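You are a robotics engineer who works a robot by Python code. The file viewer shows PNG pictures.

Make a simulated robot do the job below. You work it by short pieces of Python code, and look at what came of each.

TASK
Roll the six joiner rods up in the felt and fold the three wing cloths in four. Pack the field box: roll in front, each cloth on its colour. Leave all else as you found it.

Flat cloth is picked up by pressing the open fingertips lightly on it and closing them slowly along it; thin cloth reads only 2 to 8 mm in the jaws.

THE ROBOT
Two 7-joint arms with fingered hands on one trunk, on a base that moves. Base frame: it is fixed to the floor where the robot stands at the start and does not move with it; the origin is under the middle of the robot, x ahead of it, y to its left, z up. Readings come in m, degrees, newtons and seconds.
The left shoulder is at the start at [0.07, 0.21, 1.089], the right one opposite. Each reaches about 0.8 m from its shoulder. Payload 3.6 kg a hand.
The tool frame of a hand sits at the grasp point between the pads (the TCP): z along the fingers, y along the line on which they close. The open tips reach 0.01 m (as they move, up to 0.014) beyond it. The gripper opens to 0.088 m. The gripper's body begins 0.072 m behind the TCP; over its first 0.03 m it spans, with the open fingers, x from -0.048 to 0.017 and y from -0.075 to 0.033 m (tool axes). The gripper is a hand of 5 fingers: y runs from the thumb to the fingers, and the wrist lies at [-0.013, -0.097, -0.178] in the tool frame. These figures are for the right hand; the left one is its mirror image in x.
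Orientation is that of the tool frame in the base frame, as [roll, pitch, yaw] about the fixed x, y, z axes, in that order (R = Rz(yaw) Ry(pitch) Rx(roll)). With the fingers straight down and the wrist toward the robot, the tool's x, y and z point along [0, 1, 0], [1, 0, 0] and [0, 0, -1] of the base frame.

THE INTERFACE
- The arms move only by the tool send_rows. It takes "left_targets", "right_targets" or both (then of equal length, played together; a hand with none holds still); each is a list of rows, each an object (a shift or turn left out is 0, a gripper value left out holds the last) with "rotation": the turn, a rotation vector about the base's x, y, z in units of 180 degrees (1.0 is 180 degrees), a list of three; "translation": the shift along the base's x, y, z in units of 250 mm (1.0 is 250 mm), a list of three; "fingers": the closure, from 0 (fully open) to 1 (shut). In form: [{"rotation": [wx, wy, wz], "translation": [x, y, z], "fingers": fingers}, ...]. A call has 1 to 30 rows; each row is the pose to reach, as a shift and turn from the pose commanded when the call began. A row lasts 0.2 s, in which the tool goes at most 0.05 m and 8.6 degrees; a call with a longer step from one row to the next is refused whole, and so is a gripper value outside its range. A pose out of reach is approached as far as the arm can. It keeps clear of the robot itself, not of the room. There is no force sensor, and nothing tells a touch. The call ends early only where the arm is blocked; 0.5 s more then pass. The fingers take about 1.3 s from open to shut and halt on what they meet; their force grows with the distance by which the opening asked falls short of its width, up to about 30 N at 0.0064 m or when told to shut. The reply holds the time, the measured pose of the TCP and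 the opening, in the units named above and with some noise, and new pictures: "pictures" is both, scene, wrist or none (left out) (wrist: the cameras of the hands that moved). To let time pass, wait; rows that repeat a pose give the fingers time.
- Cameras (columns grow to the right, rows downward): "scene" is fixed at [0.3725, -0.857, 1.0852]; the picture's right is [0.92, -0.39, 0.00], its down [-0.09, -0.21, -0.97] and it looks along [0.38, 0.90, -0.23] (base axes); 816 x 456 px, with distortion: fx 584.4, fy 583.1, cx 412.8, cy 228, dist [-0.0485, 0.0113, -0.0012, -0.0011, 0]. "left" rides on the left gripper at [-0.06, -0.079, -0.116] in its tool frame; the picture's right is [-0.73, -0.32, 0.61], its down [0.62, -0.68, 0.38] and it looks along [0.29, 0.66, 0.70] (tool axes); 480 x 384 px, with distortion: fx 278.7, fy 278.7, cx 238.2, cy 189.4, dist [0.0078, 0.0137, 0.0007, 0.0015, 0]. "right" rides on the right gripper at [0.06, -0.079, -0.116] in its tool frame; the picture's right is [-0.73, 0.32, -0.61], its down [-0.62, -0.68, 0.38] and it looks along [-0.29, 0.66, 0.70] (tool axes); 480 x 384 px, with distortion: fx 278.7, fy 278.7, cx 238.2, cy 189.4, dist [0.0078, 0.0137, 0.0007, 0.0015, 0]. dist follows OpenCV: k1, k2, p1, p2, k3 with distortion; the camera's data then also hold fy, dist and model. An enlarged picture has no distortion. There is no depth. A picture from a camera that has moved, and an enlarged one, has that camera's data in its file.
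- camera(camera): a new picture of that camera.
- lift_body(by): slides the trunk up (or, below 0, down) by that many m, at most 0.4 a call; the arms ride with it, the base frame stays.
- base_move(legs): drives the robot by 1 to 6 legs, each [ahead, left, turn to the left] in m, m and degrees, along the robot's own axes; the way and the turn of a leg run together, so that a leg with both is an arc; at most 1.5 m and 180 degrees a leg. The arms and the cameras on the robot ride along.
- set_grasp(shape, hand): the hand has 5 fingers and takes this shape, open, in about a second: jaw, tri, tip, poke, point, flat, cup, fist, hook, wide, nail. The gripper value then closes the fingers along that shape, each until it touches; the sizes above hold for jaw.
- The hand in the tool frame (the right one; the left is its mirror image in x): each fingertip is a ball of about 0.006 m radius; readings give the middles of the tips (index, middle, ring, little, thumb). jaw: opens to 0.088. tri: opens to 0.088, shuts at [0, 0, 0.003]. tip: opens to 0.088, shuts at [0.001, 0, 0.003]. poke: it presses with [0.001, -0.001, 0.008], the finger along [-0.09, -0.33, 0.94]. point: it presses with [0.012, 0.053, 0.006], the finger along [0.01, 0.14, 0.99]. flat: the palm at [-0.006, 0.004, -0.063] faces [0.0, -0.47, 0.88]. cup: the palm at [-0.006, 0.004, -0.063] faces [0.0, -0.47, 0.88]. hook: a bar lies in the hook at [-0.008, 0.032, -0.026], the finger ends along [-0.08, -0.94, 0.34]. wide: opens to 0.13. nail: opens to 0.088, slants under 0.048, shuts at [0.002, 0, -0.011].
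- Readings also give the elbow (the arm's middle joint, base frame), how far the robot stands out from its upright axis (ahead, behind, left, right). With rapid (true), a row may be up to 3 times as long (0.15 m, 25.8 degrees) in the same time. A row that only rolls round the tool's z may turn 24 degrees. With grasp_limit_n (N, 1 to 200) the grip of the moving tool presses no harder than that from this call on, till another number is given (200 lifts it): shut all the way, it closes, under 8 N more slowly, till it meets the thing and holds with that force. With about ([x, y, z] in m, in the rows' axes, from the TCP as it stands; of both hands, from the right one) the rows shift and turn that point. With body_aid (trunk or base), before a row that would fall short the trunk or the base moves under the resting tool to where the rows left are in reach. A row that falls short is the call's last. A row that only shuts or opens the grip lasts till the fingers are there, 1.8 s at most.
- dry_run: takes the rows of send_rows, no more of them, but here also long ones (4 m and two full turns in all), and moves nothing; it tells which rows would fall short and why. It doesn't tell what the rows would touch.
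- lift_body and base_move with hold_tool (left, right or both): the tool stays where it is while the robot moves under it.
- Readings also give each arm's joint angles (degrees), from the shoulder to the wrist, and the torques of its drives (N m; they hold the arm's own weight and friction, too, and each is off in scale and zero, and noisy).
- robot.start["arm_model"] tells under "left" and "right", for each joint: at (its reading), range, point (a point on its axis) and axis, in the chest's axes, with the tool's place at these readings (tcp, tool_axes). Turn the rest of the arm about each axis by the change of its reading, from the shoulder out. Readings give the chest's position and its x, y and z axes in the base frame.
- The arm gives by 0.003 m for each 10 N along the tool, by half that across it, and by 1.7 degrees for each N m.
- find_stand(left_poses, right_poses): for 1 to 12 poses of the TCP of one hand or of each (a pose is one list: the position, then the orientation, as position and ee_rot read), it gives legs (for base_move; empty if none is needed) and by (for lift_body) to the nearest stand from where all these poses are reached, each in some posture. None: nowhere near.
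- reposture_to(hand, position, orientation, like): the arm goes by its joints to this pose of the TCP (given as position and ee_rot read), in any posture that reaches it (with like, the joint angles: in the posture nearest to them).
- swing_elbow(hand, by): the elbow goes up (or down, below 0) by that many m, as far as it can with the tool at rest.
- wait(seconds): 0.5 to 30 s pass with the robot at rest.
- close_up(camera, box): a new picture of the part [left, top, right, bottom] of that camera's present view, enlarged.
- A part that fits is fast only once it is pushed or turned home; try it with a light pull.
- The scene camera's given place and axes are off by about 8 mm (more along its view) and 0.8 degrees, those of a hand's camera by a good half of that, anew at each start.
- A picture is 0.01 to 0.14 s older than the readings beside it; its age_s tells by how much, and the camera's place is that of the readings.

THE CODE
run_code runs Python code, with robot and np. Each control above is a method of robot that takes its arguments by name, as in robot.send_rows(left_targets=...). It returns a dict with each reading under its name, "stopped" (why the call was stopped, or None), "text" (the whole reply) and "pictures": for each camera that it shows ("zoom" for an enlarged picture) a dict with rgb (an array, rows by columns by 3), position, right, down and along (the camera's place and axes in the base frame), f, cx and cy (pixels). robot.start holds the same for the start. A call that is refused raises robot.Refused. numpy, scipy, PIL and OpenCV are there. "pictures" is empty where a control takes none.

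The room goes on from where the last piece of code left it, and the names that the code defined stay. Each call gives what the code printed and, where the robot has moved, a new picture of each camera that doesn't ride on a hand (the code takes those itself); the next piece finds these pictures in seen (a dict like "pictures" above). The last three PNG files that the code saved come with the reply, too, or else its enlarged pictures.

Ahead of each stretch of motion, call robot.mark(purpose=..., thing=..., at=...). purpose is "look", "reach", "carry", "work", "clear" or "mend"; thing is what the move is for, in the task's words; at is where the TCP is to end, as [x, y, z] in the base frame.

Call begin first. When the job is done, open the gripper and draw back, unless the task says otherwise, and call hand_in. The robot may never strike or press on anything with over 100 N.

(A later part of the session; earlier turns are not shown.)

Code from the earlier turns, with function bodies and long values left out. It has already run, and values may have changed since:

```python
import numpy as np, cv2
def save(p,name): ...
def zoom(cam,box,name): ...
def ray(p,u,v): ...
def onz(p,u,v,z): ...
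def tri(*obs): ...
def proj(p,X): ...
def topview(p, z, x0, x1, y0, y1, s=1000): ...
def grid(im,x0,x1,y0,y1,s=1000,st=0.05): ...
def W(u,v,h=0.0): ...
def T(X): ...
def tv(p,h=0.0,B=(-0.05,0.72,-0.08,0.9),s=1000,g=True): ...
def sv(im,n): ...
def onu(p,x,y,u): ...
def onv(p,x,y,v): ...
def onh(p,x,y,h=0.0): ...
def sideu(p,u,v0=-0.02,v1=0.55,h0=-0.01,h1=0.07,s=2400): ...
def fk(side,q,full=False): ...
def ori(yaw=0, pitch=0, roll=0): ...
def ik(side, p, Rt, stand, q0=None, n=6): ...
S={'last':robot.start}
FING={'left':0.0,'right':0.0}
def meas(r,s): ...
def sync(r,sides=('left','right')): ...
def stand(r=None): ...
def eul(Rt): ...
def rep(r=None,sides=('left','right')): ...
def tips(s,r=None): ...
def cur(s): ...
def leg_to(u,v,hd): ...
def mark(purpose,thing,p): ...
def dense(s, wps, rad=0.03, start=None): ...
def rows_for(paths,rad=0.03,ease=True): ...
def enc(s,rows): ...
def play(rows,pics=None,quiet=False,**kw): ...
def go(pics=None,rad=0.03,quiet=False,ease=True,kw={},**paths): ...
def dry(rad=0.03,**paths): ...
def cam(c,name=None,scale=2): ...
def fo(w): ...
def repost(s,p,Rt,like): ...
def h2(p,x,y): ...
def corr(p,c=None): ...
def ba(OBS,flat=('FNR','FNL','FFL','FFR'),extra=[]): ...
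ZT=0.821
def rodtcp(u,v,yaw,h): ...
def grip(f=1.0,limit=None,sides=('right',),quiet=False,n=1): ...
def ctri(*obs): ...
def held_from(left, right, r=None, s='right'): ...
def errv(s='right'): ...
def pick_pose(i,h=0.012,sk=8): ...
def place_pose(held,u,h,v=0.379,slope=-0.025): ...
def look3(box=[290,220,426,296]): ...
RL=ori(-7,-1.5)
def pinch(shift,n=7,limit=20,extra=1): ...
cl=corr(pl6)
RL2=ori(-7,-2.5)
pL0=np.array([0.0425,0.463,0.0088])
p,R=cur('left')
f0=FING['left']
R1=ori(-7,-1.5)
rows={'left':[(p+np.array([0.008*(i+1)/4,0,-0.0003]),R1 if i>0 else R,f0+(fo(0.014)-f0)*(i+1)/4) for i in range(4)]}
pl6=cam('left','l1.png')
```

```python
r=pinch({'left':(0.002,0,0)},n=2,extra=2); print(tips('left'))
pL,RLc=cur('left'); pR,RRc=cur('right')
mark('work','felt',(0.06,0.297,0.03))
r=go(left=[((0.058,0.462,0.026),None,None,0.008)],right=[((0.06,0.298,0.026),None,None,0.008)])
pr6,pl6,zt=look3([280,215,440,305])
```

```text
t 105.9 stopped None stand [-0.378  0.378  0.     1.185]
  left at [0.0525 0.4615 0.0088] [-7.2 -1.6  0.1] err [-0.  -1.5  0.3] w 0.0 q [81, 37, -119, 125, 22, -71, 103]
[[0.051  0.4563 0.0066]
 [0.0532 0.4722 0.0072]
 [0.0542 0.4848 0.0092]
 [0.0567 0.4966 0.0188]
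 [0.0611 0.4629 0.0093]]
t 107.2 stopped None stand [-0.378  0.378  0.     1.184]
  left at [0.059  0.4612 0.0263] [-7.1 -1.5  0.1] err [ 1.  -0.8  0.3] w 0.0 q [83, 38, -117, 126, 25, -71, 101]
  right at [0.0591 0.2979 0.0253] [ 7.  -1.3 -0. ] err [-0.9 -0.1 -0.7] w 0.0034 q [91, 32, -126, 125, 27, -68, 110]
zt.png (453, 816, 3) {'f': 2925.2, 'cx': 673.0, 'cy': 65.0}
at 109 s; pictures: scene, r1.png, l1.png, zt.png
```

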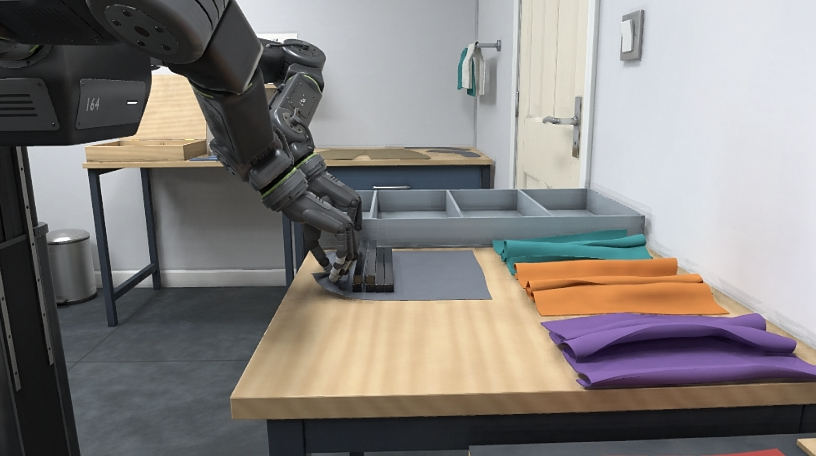

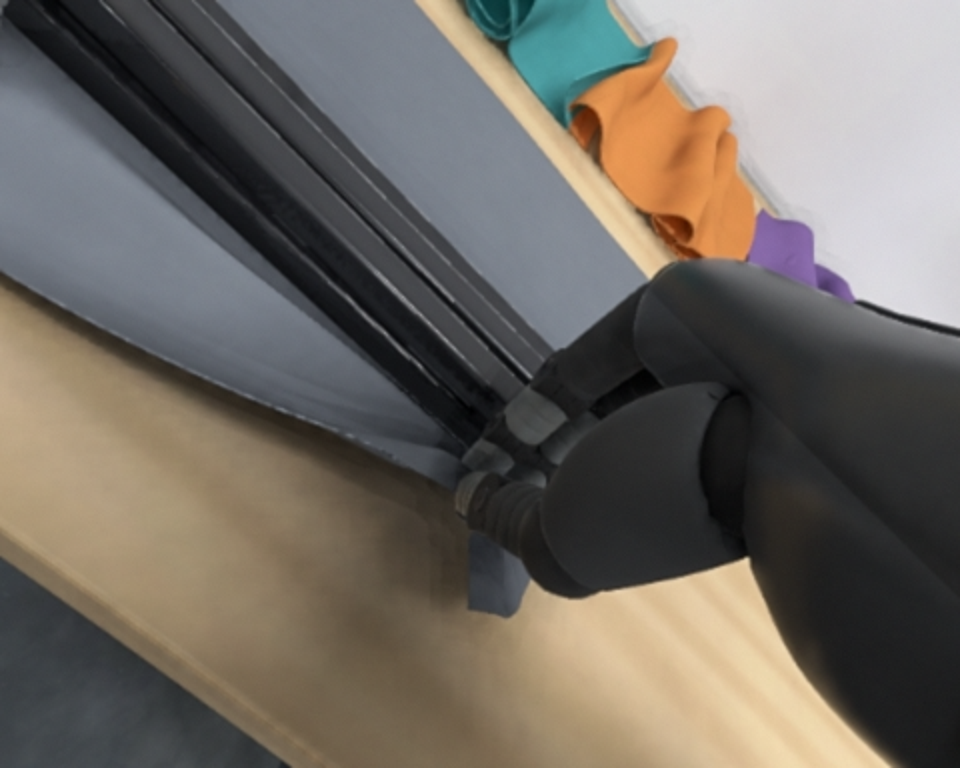

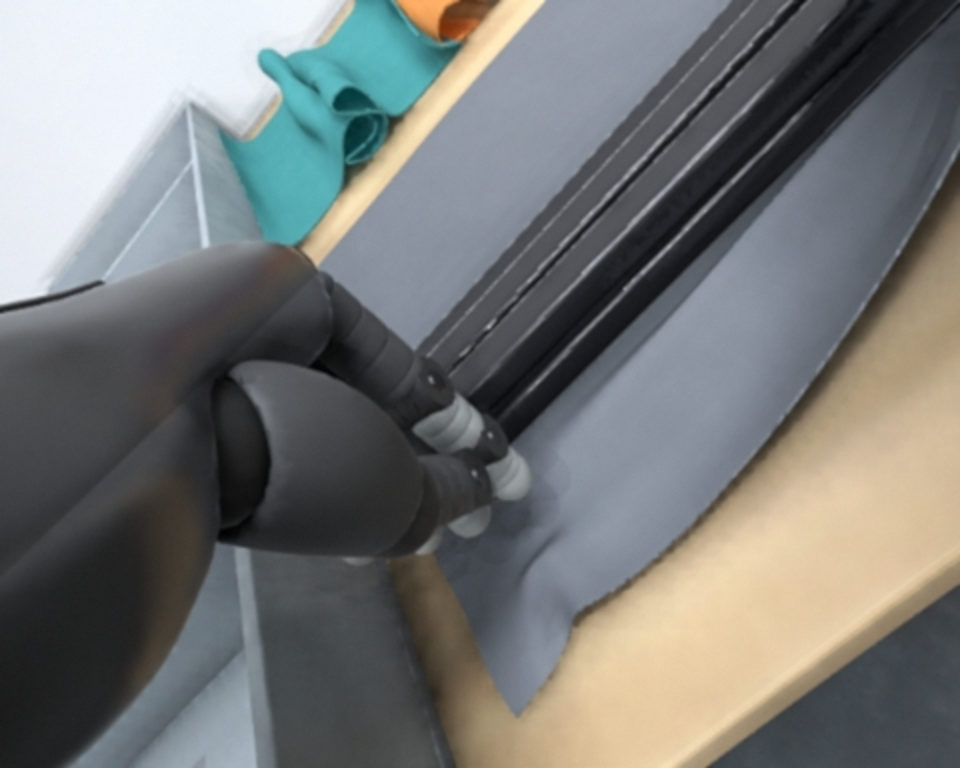

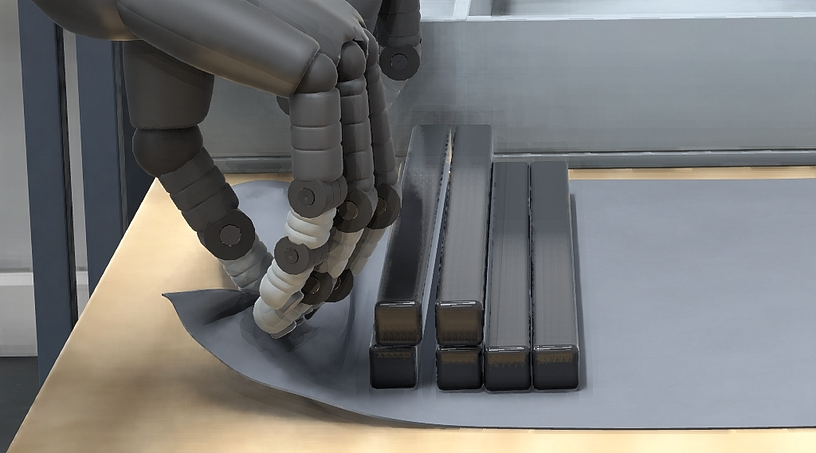

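```python
mark('mend','felt',(0.03,0.443,0.011))
RL3=ori(-16,-8)
r=go(left=[((0.045,0.458,0.03),ori(-10,-3),fo(0.03),0.012),((0.028,0.445,0.02),RL3,fo(0.045),0.012)],right=[((0.063,0.298,0.033),None,None,0.008),((0.068,0.298,0.04),None,None,0.008)],rad=0.01)
print(tips('left'))
pr6,pl6,zt=look3([280,215,440,305])
```

```text
t 111.7 stopped None stand [-0.378  0.378  0.     1.184]
  left at [0.028  0.4456 0.0192] [-16.1  -8.2   0.2] err [ 0.   0.6 -0.8] w 0.0426 q [80, 38, -122, 131, 9, -72, 103]
  right at [0.0673 0.2984 0.0394] [ 6.9 -1.3  0. ] err [-0.7  0.4 -0.6] w 0.0034 q [93, 33, -125, 125, 30, -68, 108]
[[0.0533 0.4325 0.0211]
 [0.0583 0.4479 0.0203]
 [0.0622 0.4594 0.0235]
 [0.066  0.4718 0.0337]
 [0.0016 0.4534 0.0126]]
zt.png (453, 816, 3) {'f': 2925.2, 'cx': 673.0, 'cy': 65.0}
at 112 s; pictures: scene, r1.png, l1.png, zt.png
```

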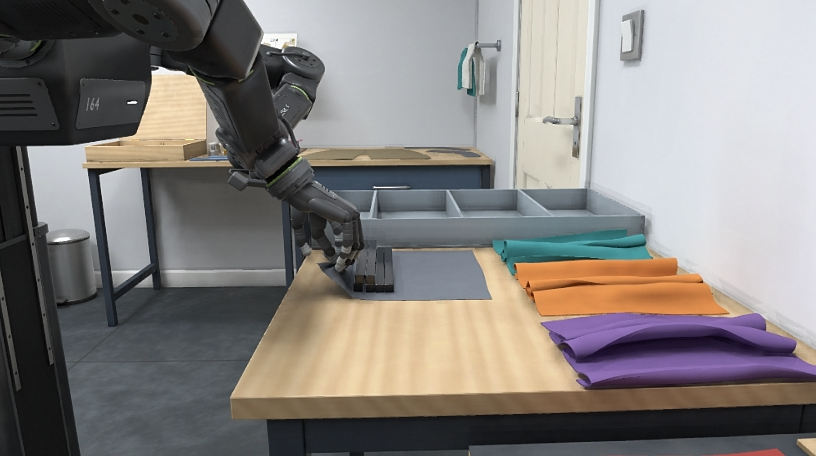

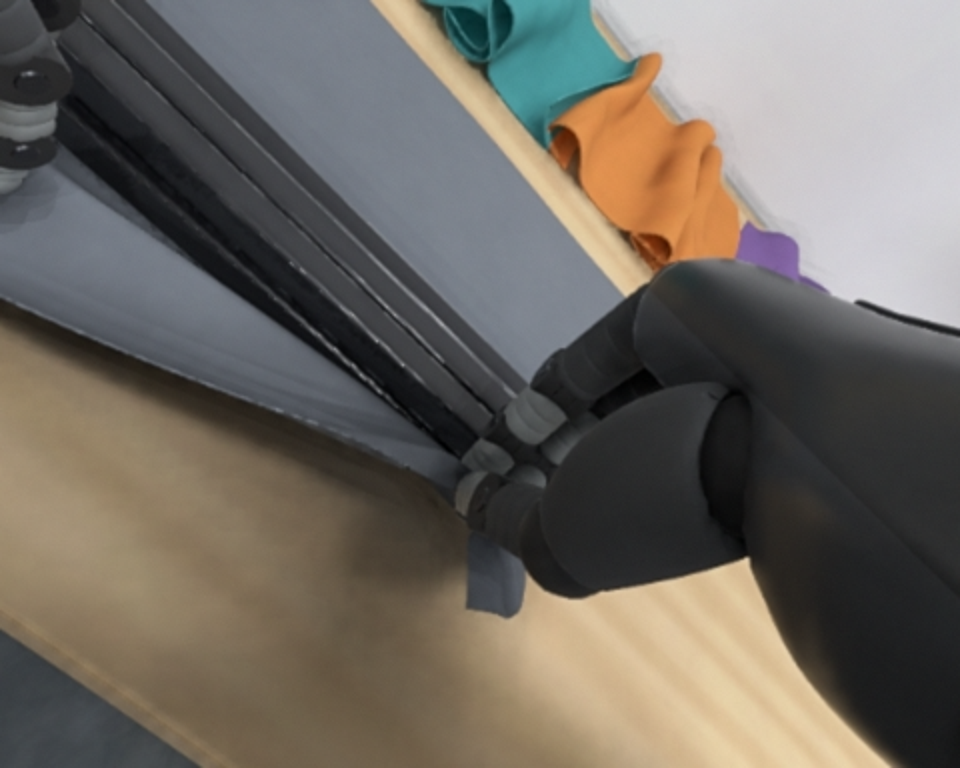

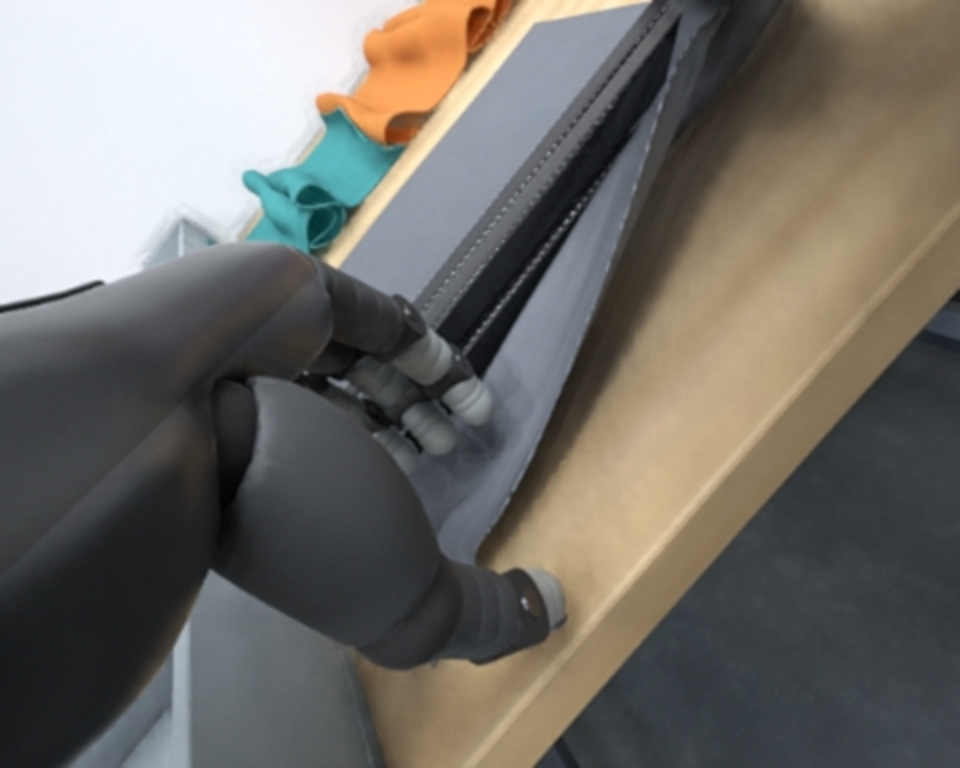

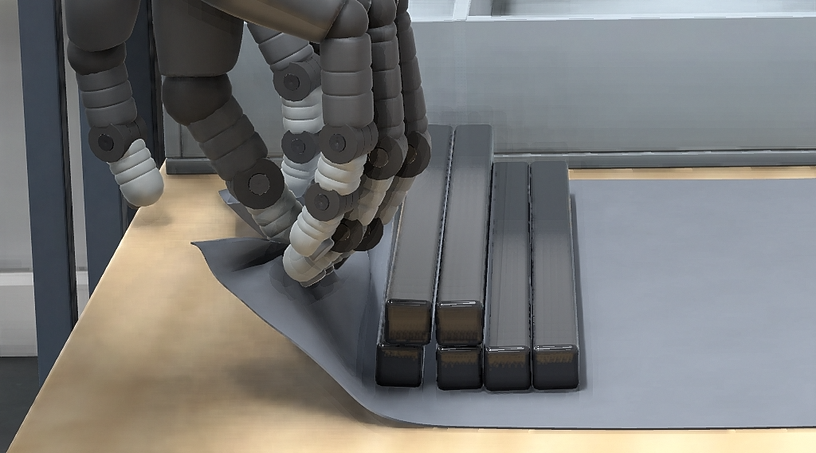

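```python
def curve3(pa,pts,pb,poly):
    pa=corr(pa);pb=corr(pb);poly=np.array(poly,float)/2-0.25; out=[]
    for x,y in pts:
        o,d=ray(pa,x/2-0.25,y/2-0.25); ts=np.linspace(0.05,0.7,1300); X=o+ts[:,None]*d
        uv,dd=proj(pb,X); best=np.full(len(ts),1e9)
        for a,b in zip(poly[:-1],poly[1:]):
            w=np.clip(((uv-a)@(b-a))/((b-a)@(b-a)),0,1); best=np.minimum(best,np.linalg.norm(uv-a-w[:,None]*(b-a),axis=1))
        best[(X[:,2]<ZT-0.01)|(dd<0.02)]=1e9
        i=best.argmin(); out.append((T(X[i]),round(best[i],1)))
    return out
for o in curve3(pl6,[(500,520),(530,460),(560,390),(590,320),(620,240)],pr6,[(-200,212),(0,298),(100,340),(200,383),(300,420)]): print(o)
print(ctri((zt,219,192),h2(pl6,530,460)))
```

```text
(array([ 0.0367,  0.455 , -0.0016]), np.float64(19.1))
(array([0.0256, 0.4329, 0.0166]), np.float64(0.2))
(array([0.0308, 0.4139, 0.0196]), np.float64(0.0))
(array([0.037 , 0.3945, 0.0217]), np.float64(0.1))
(array([0.0421, 0.3733, 0.0273]), np.float64(0.1))
(array([0.0275, 0.4333, 0.0155]), [0.0006, 0.0006])
at 112 s; pictures: none, as the robot has not moved
```

```python
RL4=ori(-22,-13)
mark('mend','felt',(0.044,0.426,0.012))
r=go(left=[((0.026,0.429,0.017),RL4,None,0.01)],quiet=True)
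print(tips('left'))
p,R=cur('left'); f0=FING['left']; n=8
rows={'left':[(p+(np.array([0.044,0.425,0.0118])-p)*(i+1)/n,R,f0+(1-f0)*(i+1)/n) for i in range(n)]}
rows['left']+=[rows['left'][-1]]
r=play(rows,grasp_limit_n=20); print(tips('left'))
pr6,pl6,zt=look3([280,215,440,305])
```

```text
[[0.0495 0.413  0.0212]
 [0.0561 0.4277 0.0205]
 [0.0609 0.4389 0.0237]
 [0.0652 0.4512 0.0339]
 [0.0005 0.4394 0.0075]]
t 115.3 stopped None stand [-0.378  0.378  0.     1.183]
  left at [0.0449 0.4243 0.0114] [-22.  -13.2   0.1] err [ 0.9 -0.7 -0.4] w 0.0066 q [79, 36, -123, 127, 1, -67, 102]
[[0.0515 0.4193 0.0107]
 [0.0541 0.4307 0.0113]
 [0.0573 0.444  0.0114]
 [0.0614 0.4557 0.0218]
 [0.0451 0.4252 0.0126]]
zt.png (453, 816, 3) {'f': 2925.2, 'cx': 673.0, 'cy': 65.0}
at 115 s; pictures: scene, r1.png, l1.png, zt.png
```

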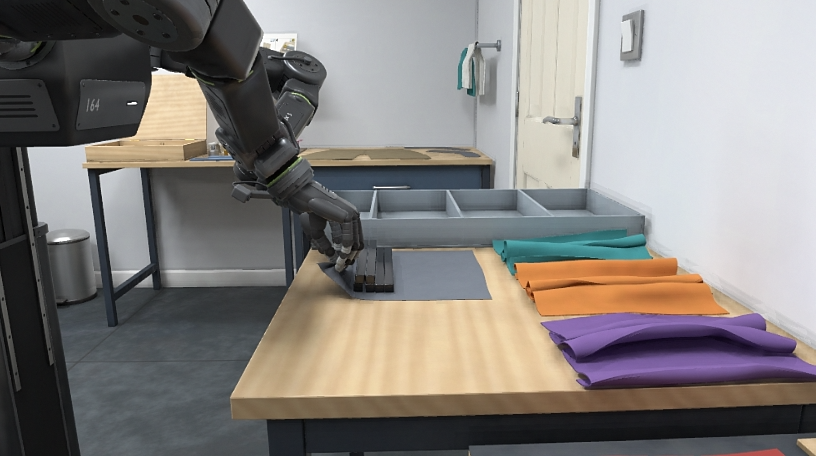

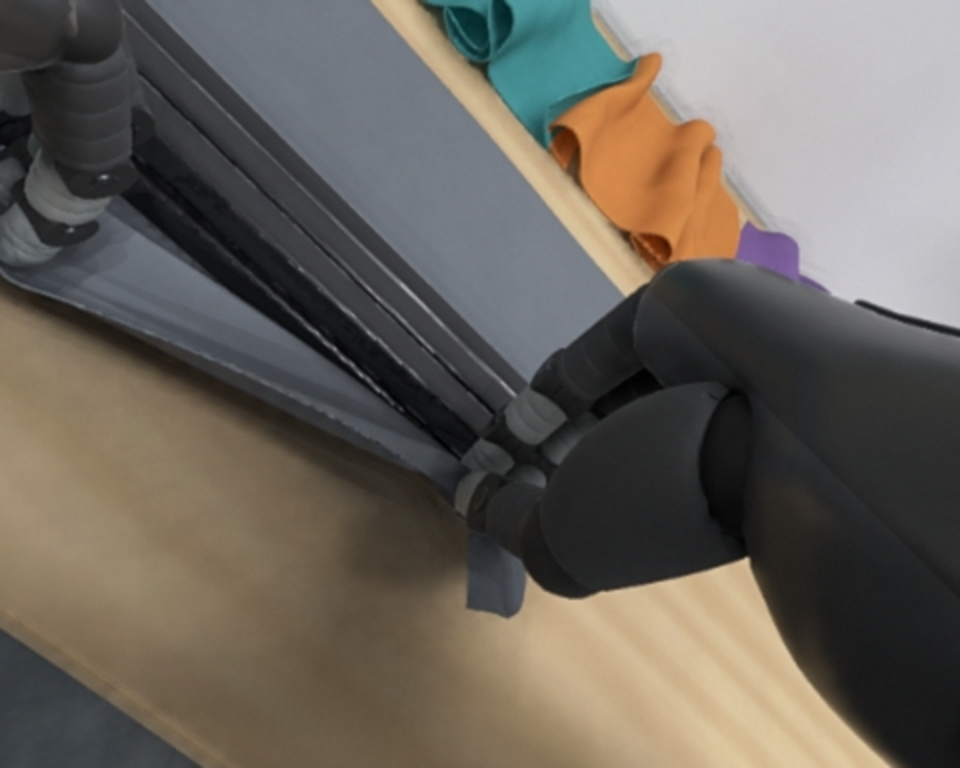

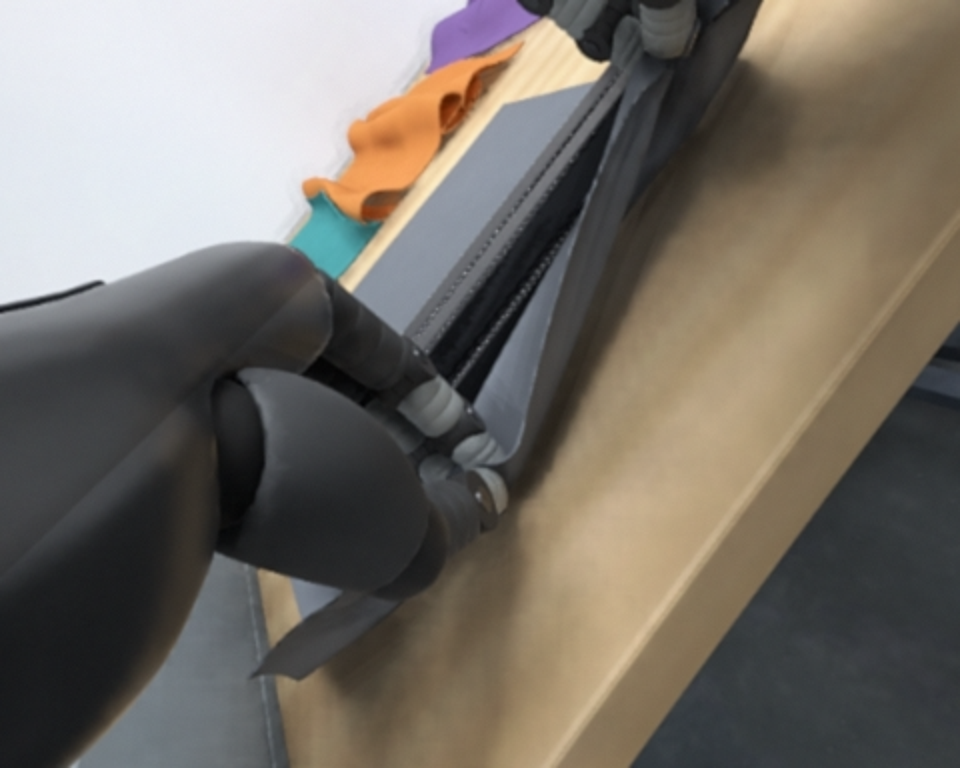

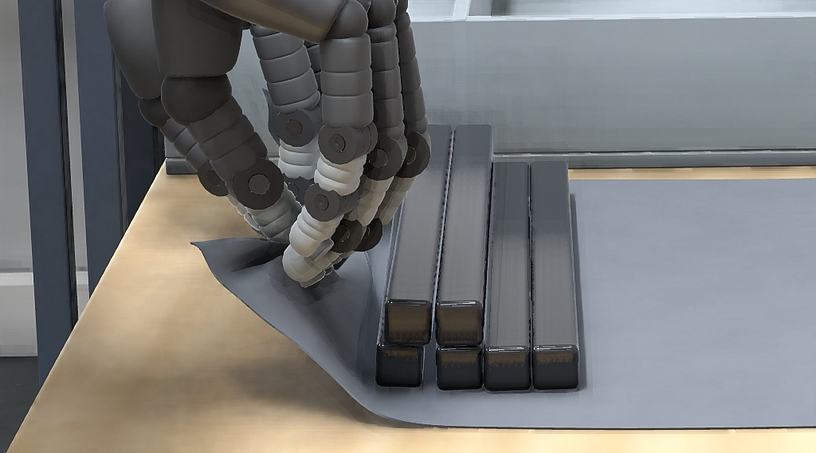

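```python
wl=[((0.056,0.425,0.035),ori(-20,-5),None,0.01),((0.072,0.425,0.045),ori(-18,2),None,0.008),((0.098,0.425,0.05),ori(-18,8),None,0.008)]
wr=[((0.068,0.298,0.040),None,None,0.01),((0.078,0.298,0.046),ori(7,2),None,0.008),((0.102,0.298,0.05),ori(7,8),None,0.008)]
dry(left=wl,right=wr)
mark('work','felt',(0.102,0.298,0.05))
go(left=wl,right=wr,rad=0.01)
pr6,pl6,zt=look3([300,215,460,305])
```

```text
10 rows: every row is in reach
left fingertips at the last pose, as now bent (base frame): [[0.657, -0.009, 0.868], [0.663, 0.001, 0.869], [0.67, 0.013, 0.869], [0.681, 0.021, 0.88], [0.653, -0.002, 0.872]]
right fingertips at the last pose, as now bent (base frame): [[0.617, -0.12, 0.866], [0.612, -0.13, 0.868], [0.605, -0.143, 0.87], [0.604, -0.156, 0.88], [0.608, -0.12, 0.871]]
t 118.0 stopped None stand [-0.378  0.378  0.     1.186]
  left at [0.0977 0.4248 0.0489] [-18.2   7.8  -0.2] err [-0.3 -0.2 -1.1] w 0.0062 q [94, 29, -119, 112, 50, -55, 82]
  right at [0.1006 0.2994 0.0501] [6.8 7.8 0. ] err [-1.4  1.4  0.1] w 0.0035 q [98, 30, -124, 114, 50, -58, 94]
zt.png (453, 816, 3) {'f': 2925.2, 'cx': 572.5, 'cy': 65.0}
at 118 s; pictures: scene, r1.png, l1.png, zt.png
```

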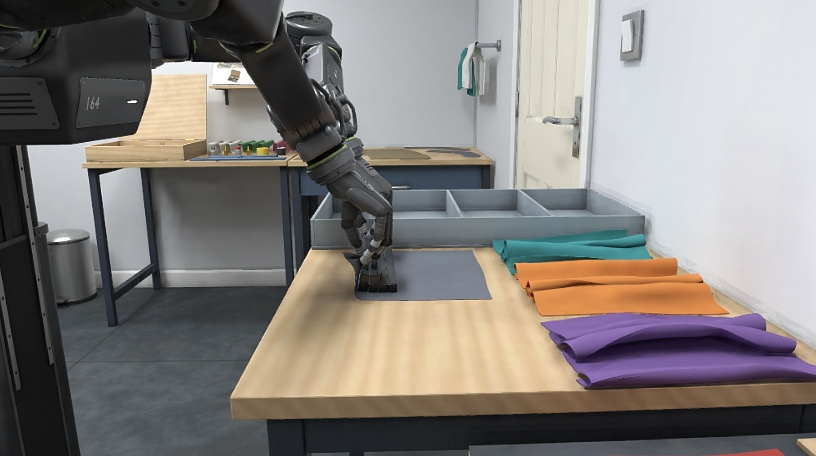

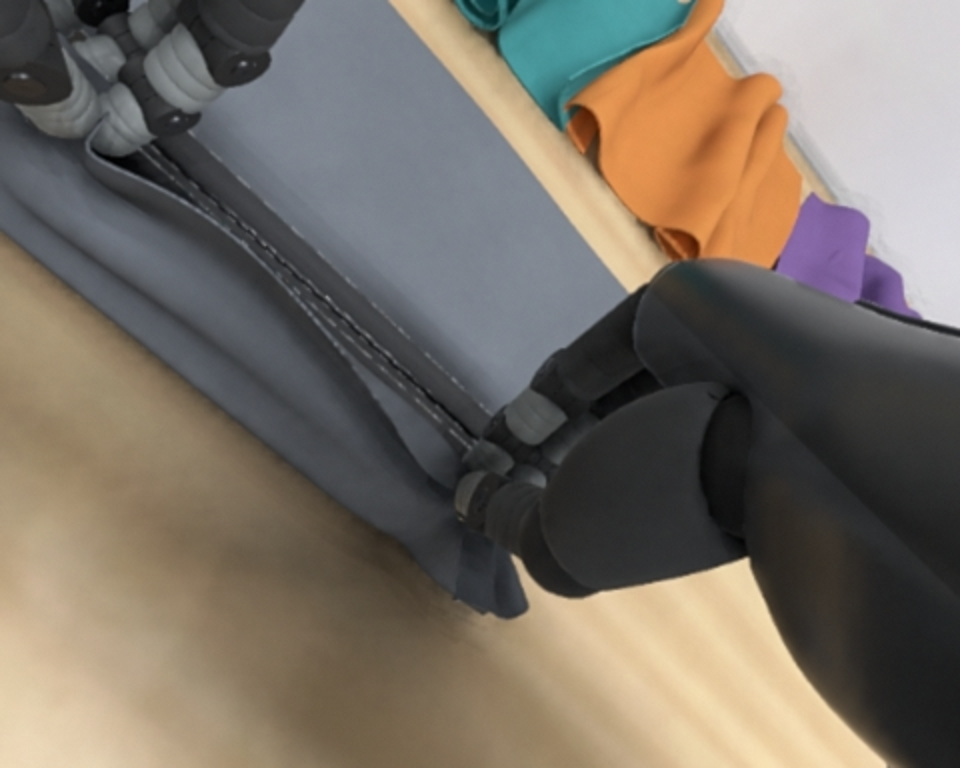

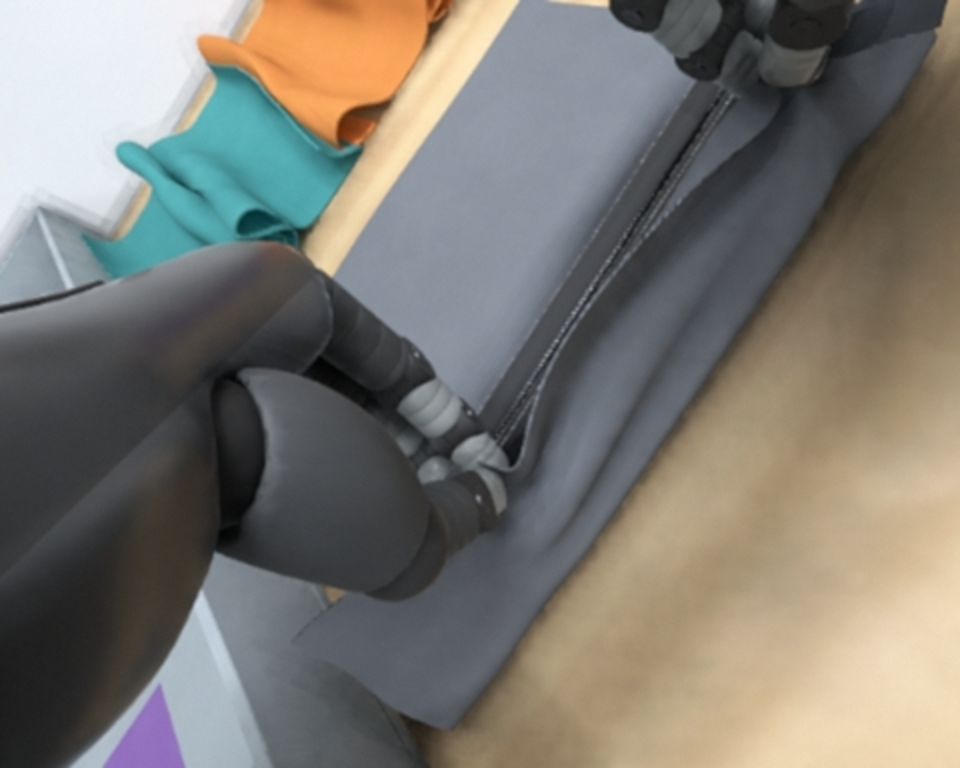

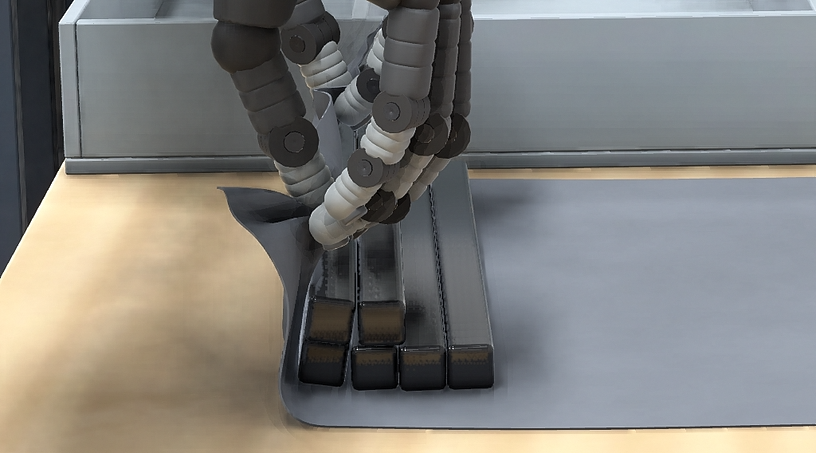

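```python
wl=[((0.118,0.425,0.050),ori(-18,14),None,0.007),((0.138,0.425,0.046),ori(-18,20),None,0.007)]
wr=[((0.121,0.298,0.049),ori(7,14),None,0.007),((0.140,0.298,0.045),ori(7,20),None,0.007)]
dry(left=wl,right=wr)
mark('work','felt',(0.140,0.298,0.045))
go(left=wl,right=wr,rad=0.01)
pr6,pl6,zt=look3([320,215,480,305])
```

```text
7 rows: every row is in reach
left fingertips at the last pose, as now bent (base frame): [[0.694, -0.023, 0.862], [0.7, -0.013, 0.864], [0.706, -0.001, 0.865], [0.719, 0.005, 0.874], [0.691, -0.016, 0.868]]
right fingertips at the last pose, as now bent (base frame): [[0.651, -0.134, 0.859], [0.646, -0.144, 0.862], [0.64, -0.157, 0.865], [0.642, -0.171, 0.874], [0.644, -0.134, 0.866]]
t 120.3 stopped None stand [-0.378  0.378  0.     1.186]
  left at [0.1382 0.4257 0.0455] [-18.3  19.7   0.1] err [ 0.2  0.7 -0.5] w 0.0062 q [94, 23, -117, 93, 76, -55, 59]
  right at [0.1395 0.2985 0.0445] [ 6.9 20.   0. ] err [-0.5  0.5 -0.5] w 0.002 q [97, 25, -121, 95, 76, -54, 70]
zt.png (453, 816, 3) {'f': 2927.9, 'cx': 472.0, 'cy': 65.0}
at 120 s; pictures: scene, r1.png, l1.png, zt.png
```

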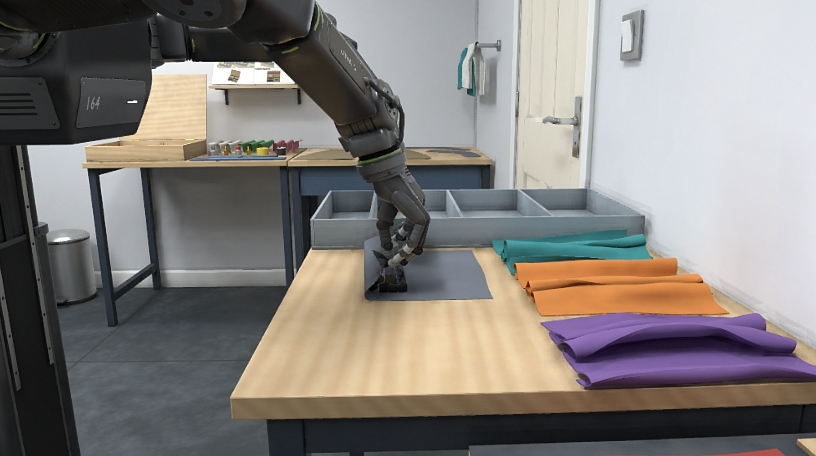

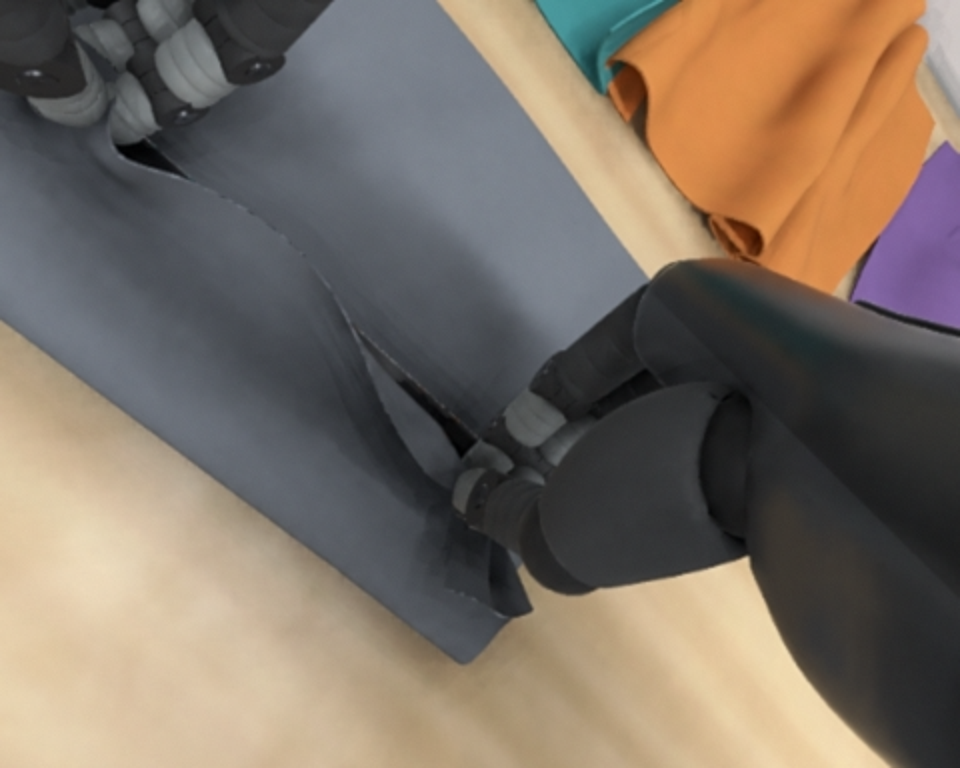

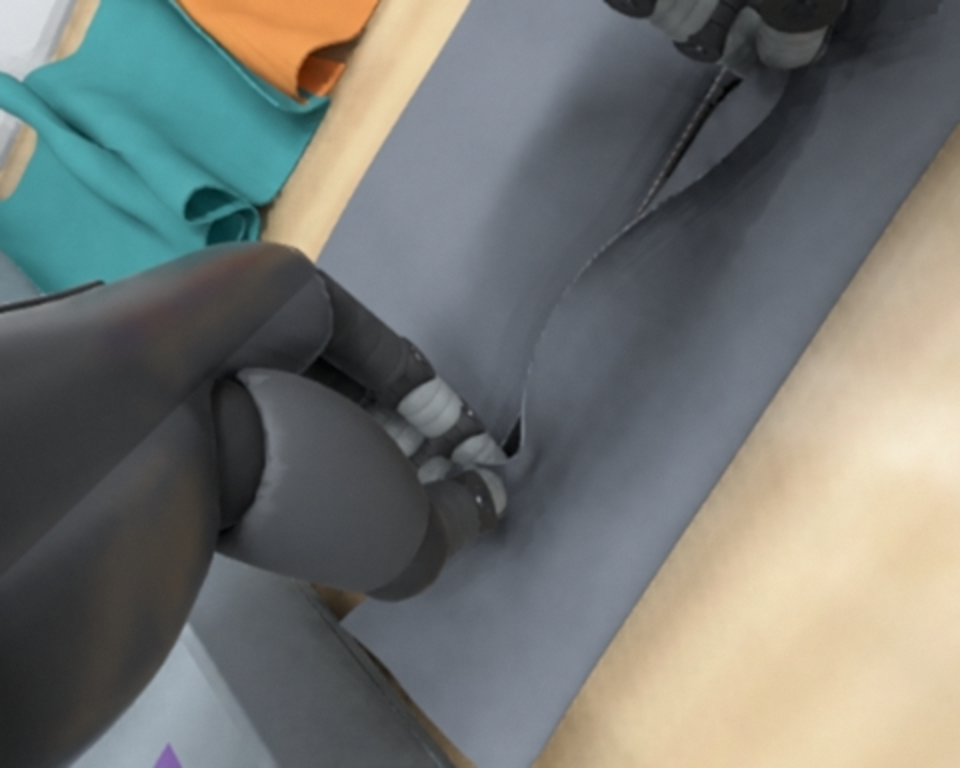

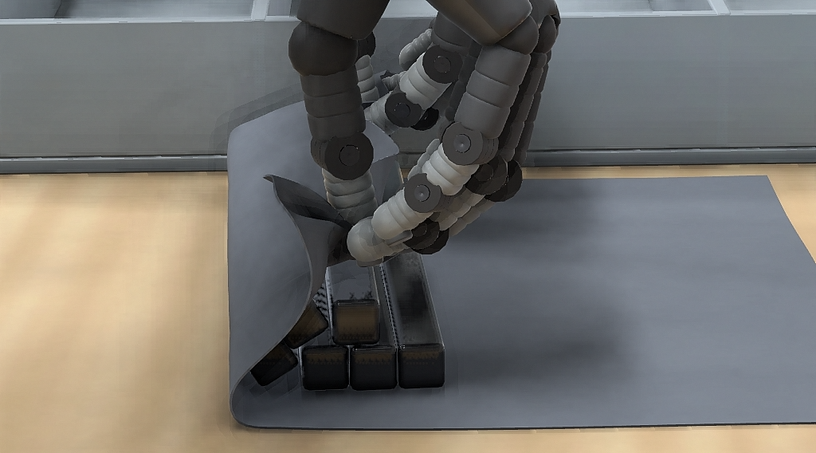

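```python
wl=[((0.149,0.425,0.041),ori(-18,22),None,0.006),((0.156,0.425,0.033),ori(-18,22),None,0.006)]
wr=[((0.150,0.298,0.040),ori(7,22),None,0.006),((0.157,0.298,0.032),ori(7,22),None,0.006)]
mark('work','felt',(0.157,0.298,0.032))
go(left=wl,right=wr,rad=0.01)
zu=zoom('scene',[320,215,480,305],'zu.png')
```

```text
t 121.8 stopped None stand [-0.378  0.378  0.     1.186]
  left at [0.1562 0.426  0.0335] [-18.5  21.6  -0.5] err [0.2 1.  0.5] w 0.0062 q [91, 20, -115, 85, 80, -54, 52]
  right at [0.156  0.3002 0.0345] [ 6.9 22.   0.1] err [-1.   2.2  2.5] w 0.0018 q [94, 23, -120, 88, 80, -54, 64]
zu.png (453, 816, 3) {'f': 2927.9, 'cx': 472.0, 'cy': 65.0}
at 122 s; pictures: scene, zu.png
```

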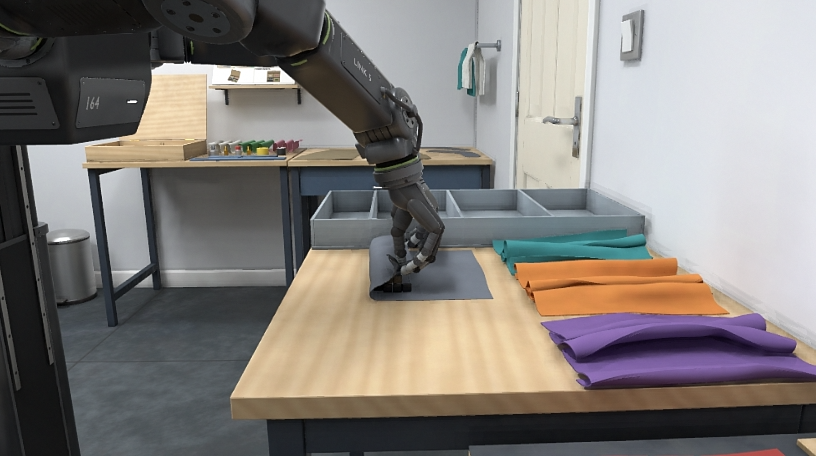

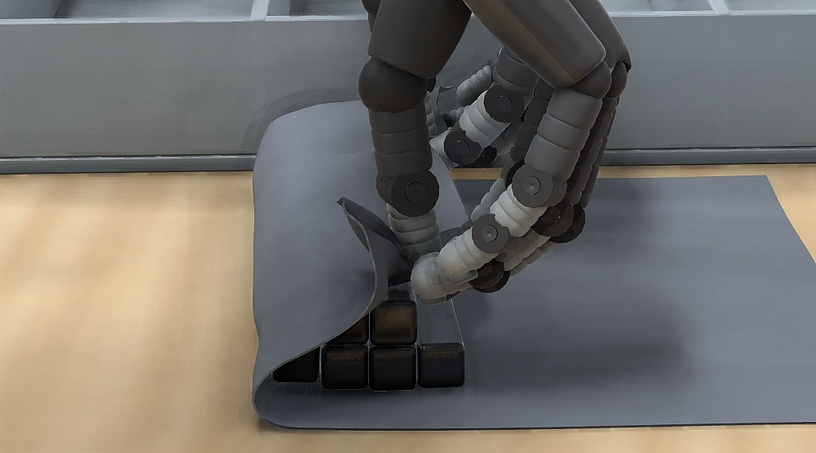

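```python
pL,RL_=cur('left');pR,RR_=cur('right')
mark('clear','felt',(0.18,0.298,0.03))
go(left=[(pL+[0.018,-0.005,-0.002],ori(-15,12),fo(0.036),0.005)],right=[(pR+[0.019,0.002,-0.001],ori(7,12),fo(0.036),0.005)])
print(tips('left'),tips('right'))
pr6,pl6,zt=look3([320,215,480,305])
```

```text
t 124.4 stopped None stand [-0.378  0.378  0.     1.184]
  left at [0.1745 0.4199 0.0307] [-15.3  11.4  -0.2] err [ 0.5 -0.1 -0.3] w 0.0356 q [92, 21, -118, 89, 66, -49, 67]
  right at [0.1747 0.3003 0.0313] [ 7.  12.5  0.4] err [-1.3  0.3  0.3] w 0.0366 q [96, 24, -123, 92, 67, -49, 75]
[[0.1956 0.4093 0.0228]
 [0.1986 0.4228 0.0235]
 [0.2028 0.4355 0.0243]
 [0.21   0.4471 0.0355]
 [0.1498 0.4268 0.0336]] [[0.1964 0.3085 0.0237]
 [0.1982 0.294  0.0234]
 [0.2006 0.281  0.0261]
 [0.2061 0.2694 0.0351]
 [0.1491 0.2973 0.0356]]
zt.png (453, 816, 3) {'f': 2927.9, 'cx': 472.0, 'cy': 65.0}
at 125 s; pictures: scene, r1.png, l1.png, zt.png
```

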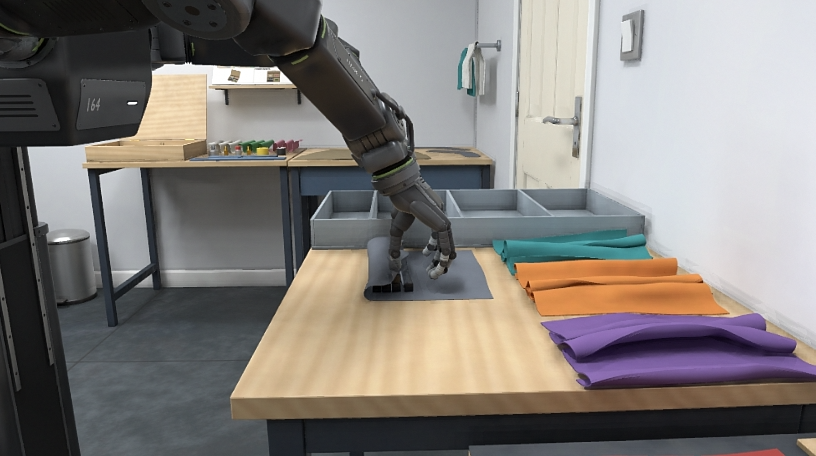

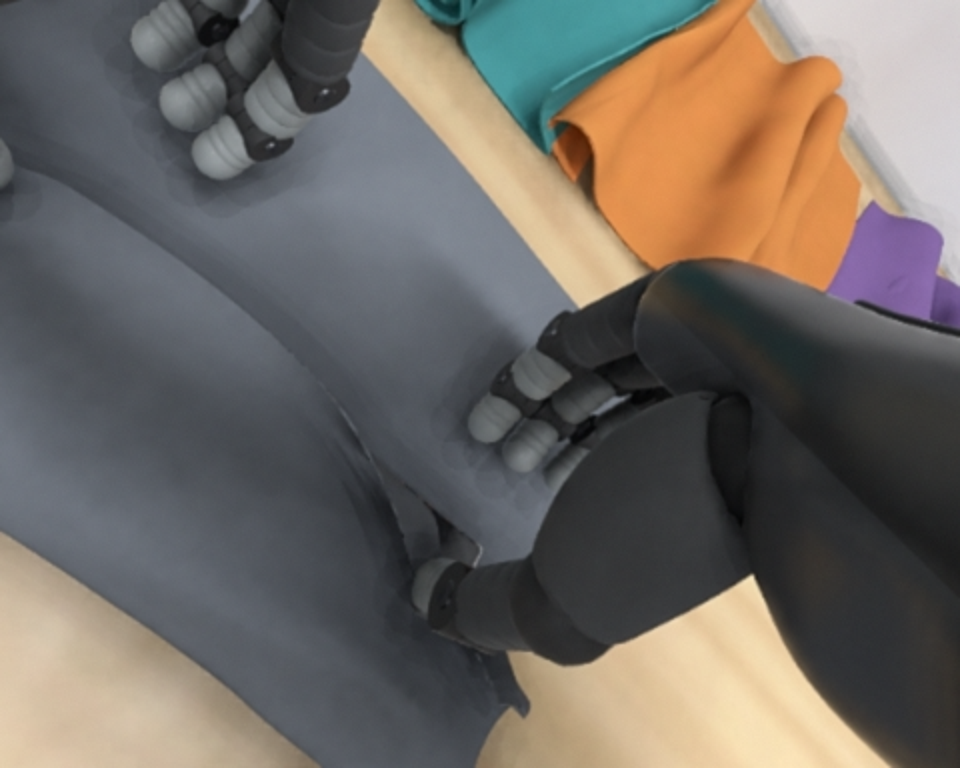

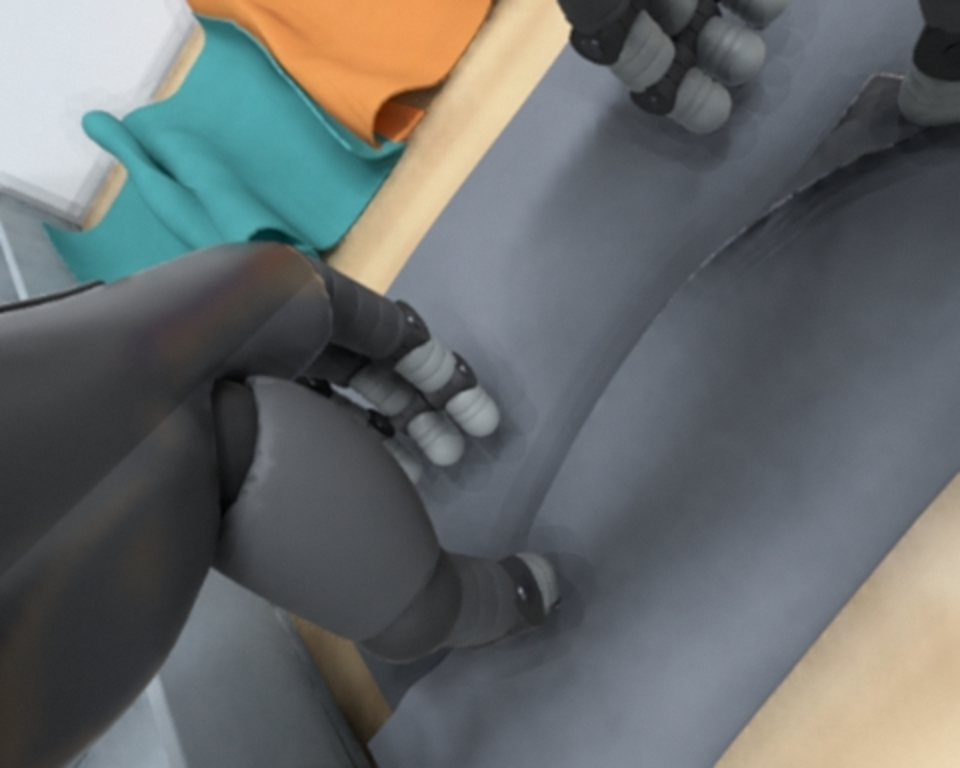

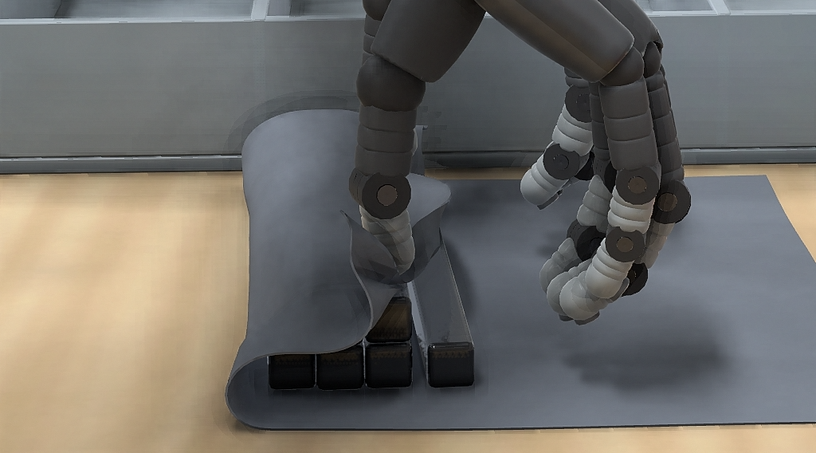

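```python
pR,RR_=cur('right')
mark('clear','felt',(0.205,0.298,0.06))
go(right=[(pR+[0.004,0,0.014],None,None,0.007),((0.205,0.298,0.06),ori(7,3),fo(0.05),0.015)],rad=0.01)
pr6,pl6,zt=look3([320,215,480,305])
```

```text
t 126.1 stopped None stand [-0.378  0.378  0.     1.184]
  right at [0.2043 0.2985 0.0603] [6.9 3.1 0.2] err [-0.7  0.5  0.3] w 0.0483 q [97, 26, -122, 94, 56, -48, 81]
zt.png (453, 816, 3) {'f': 2927.9, 'cx': 472.0, 'cy': 65.0}
at 126 s; pictures: scene, r1.png, l1.png, zt.png
```

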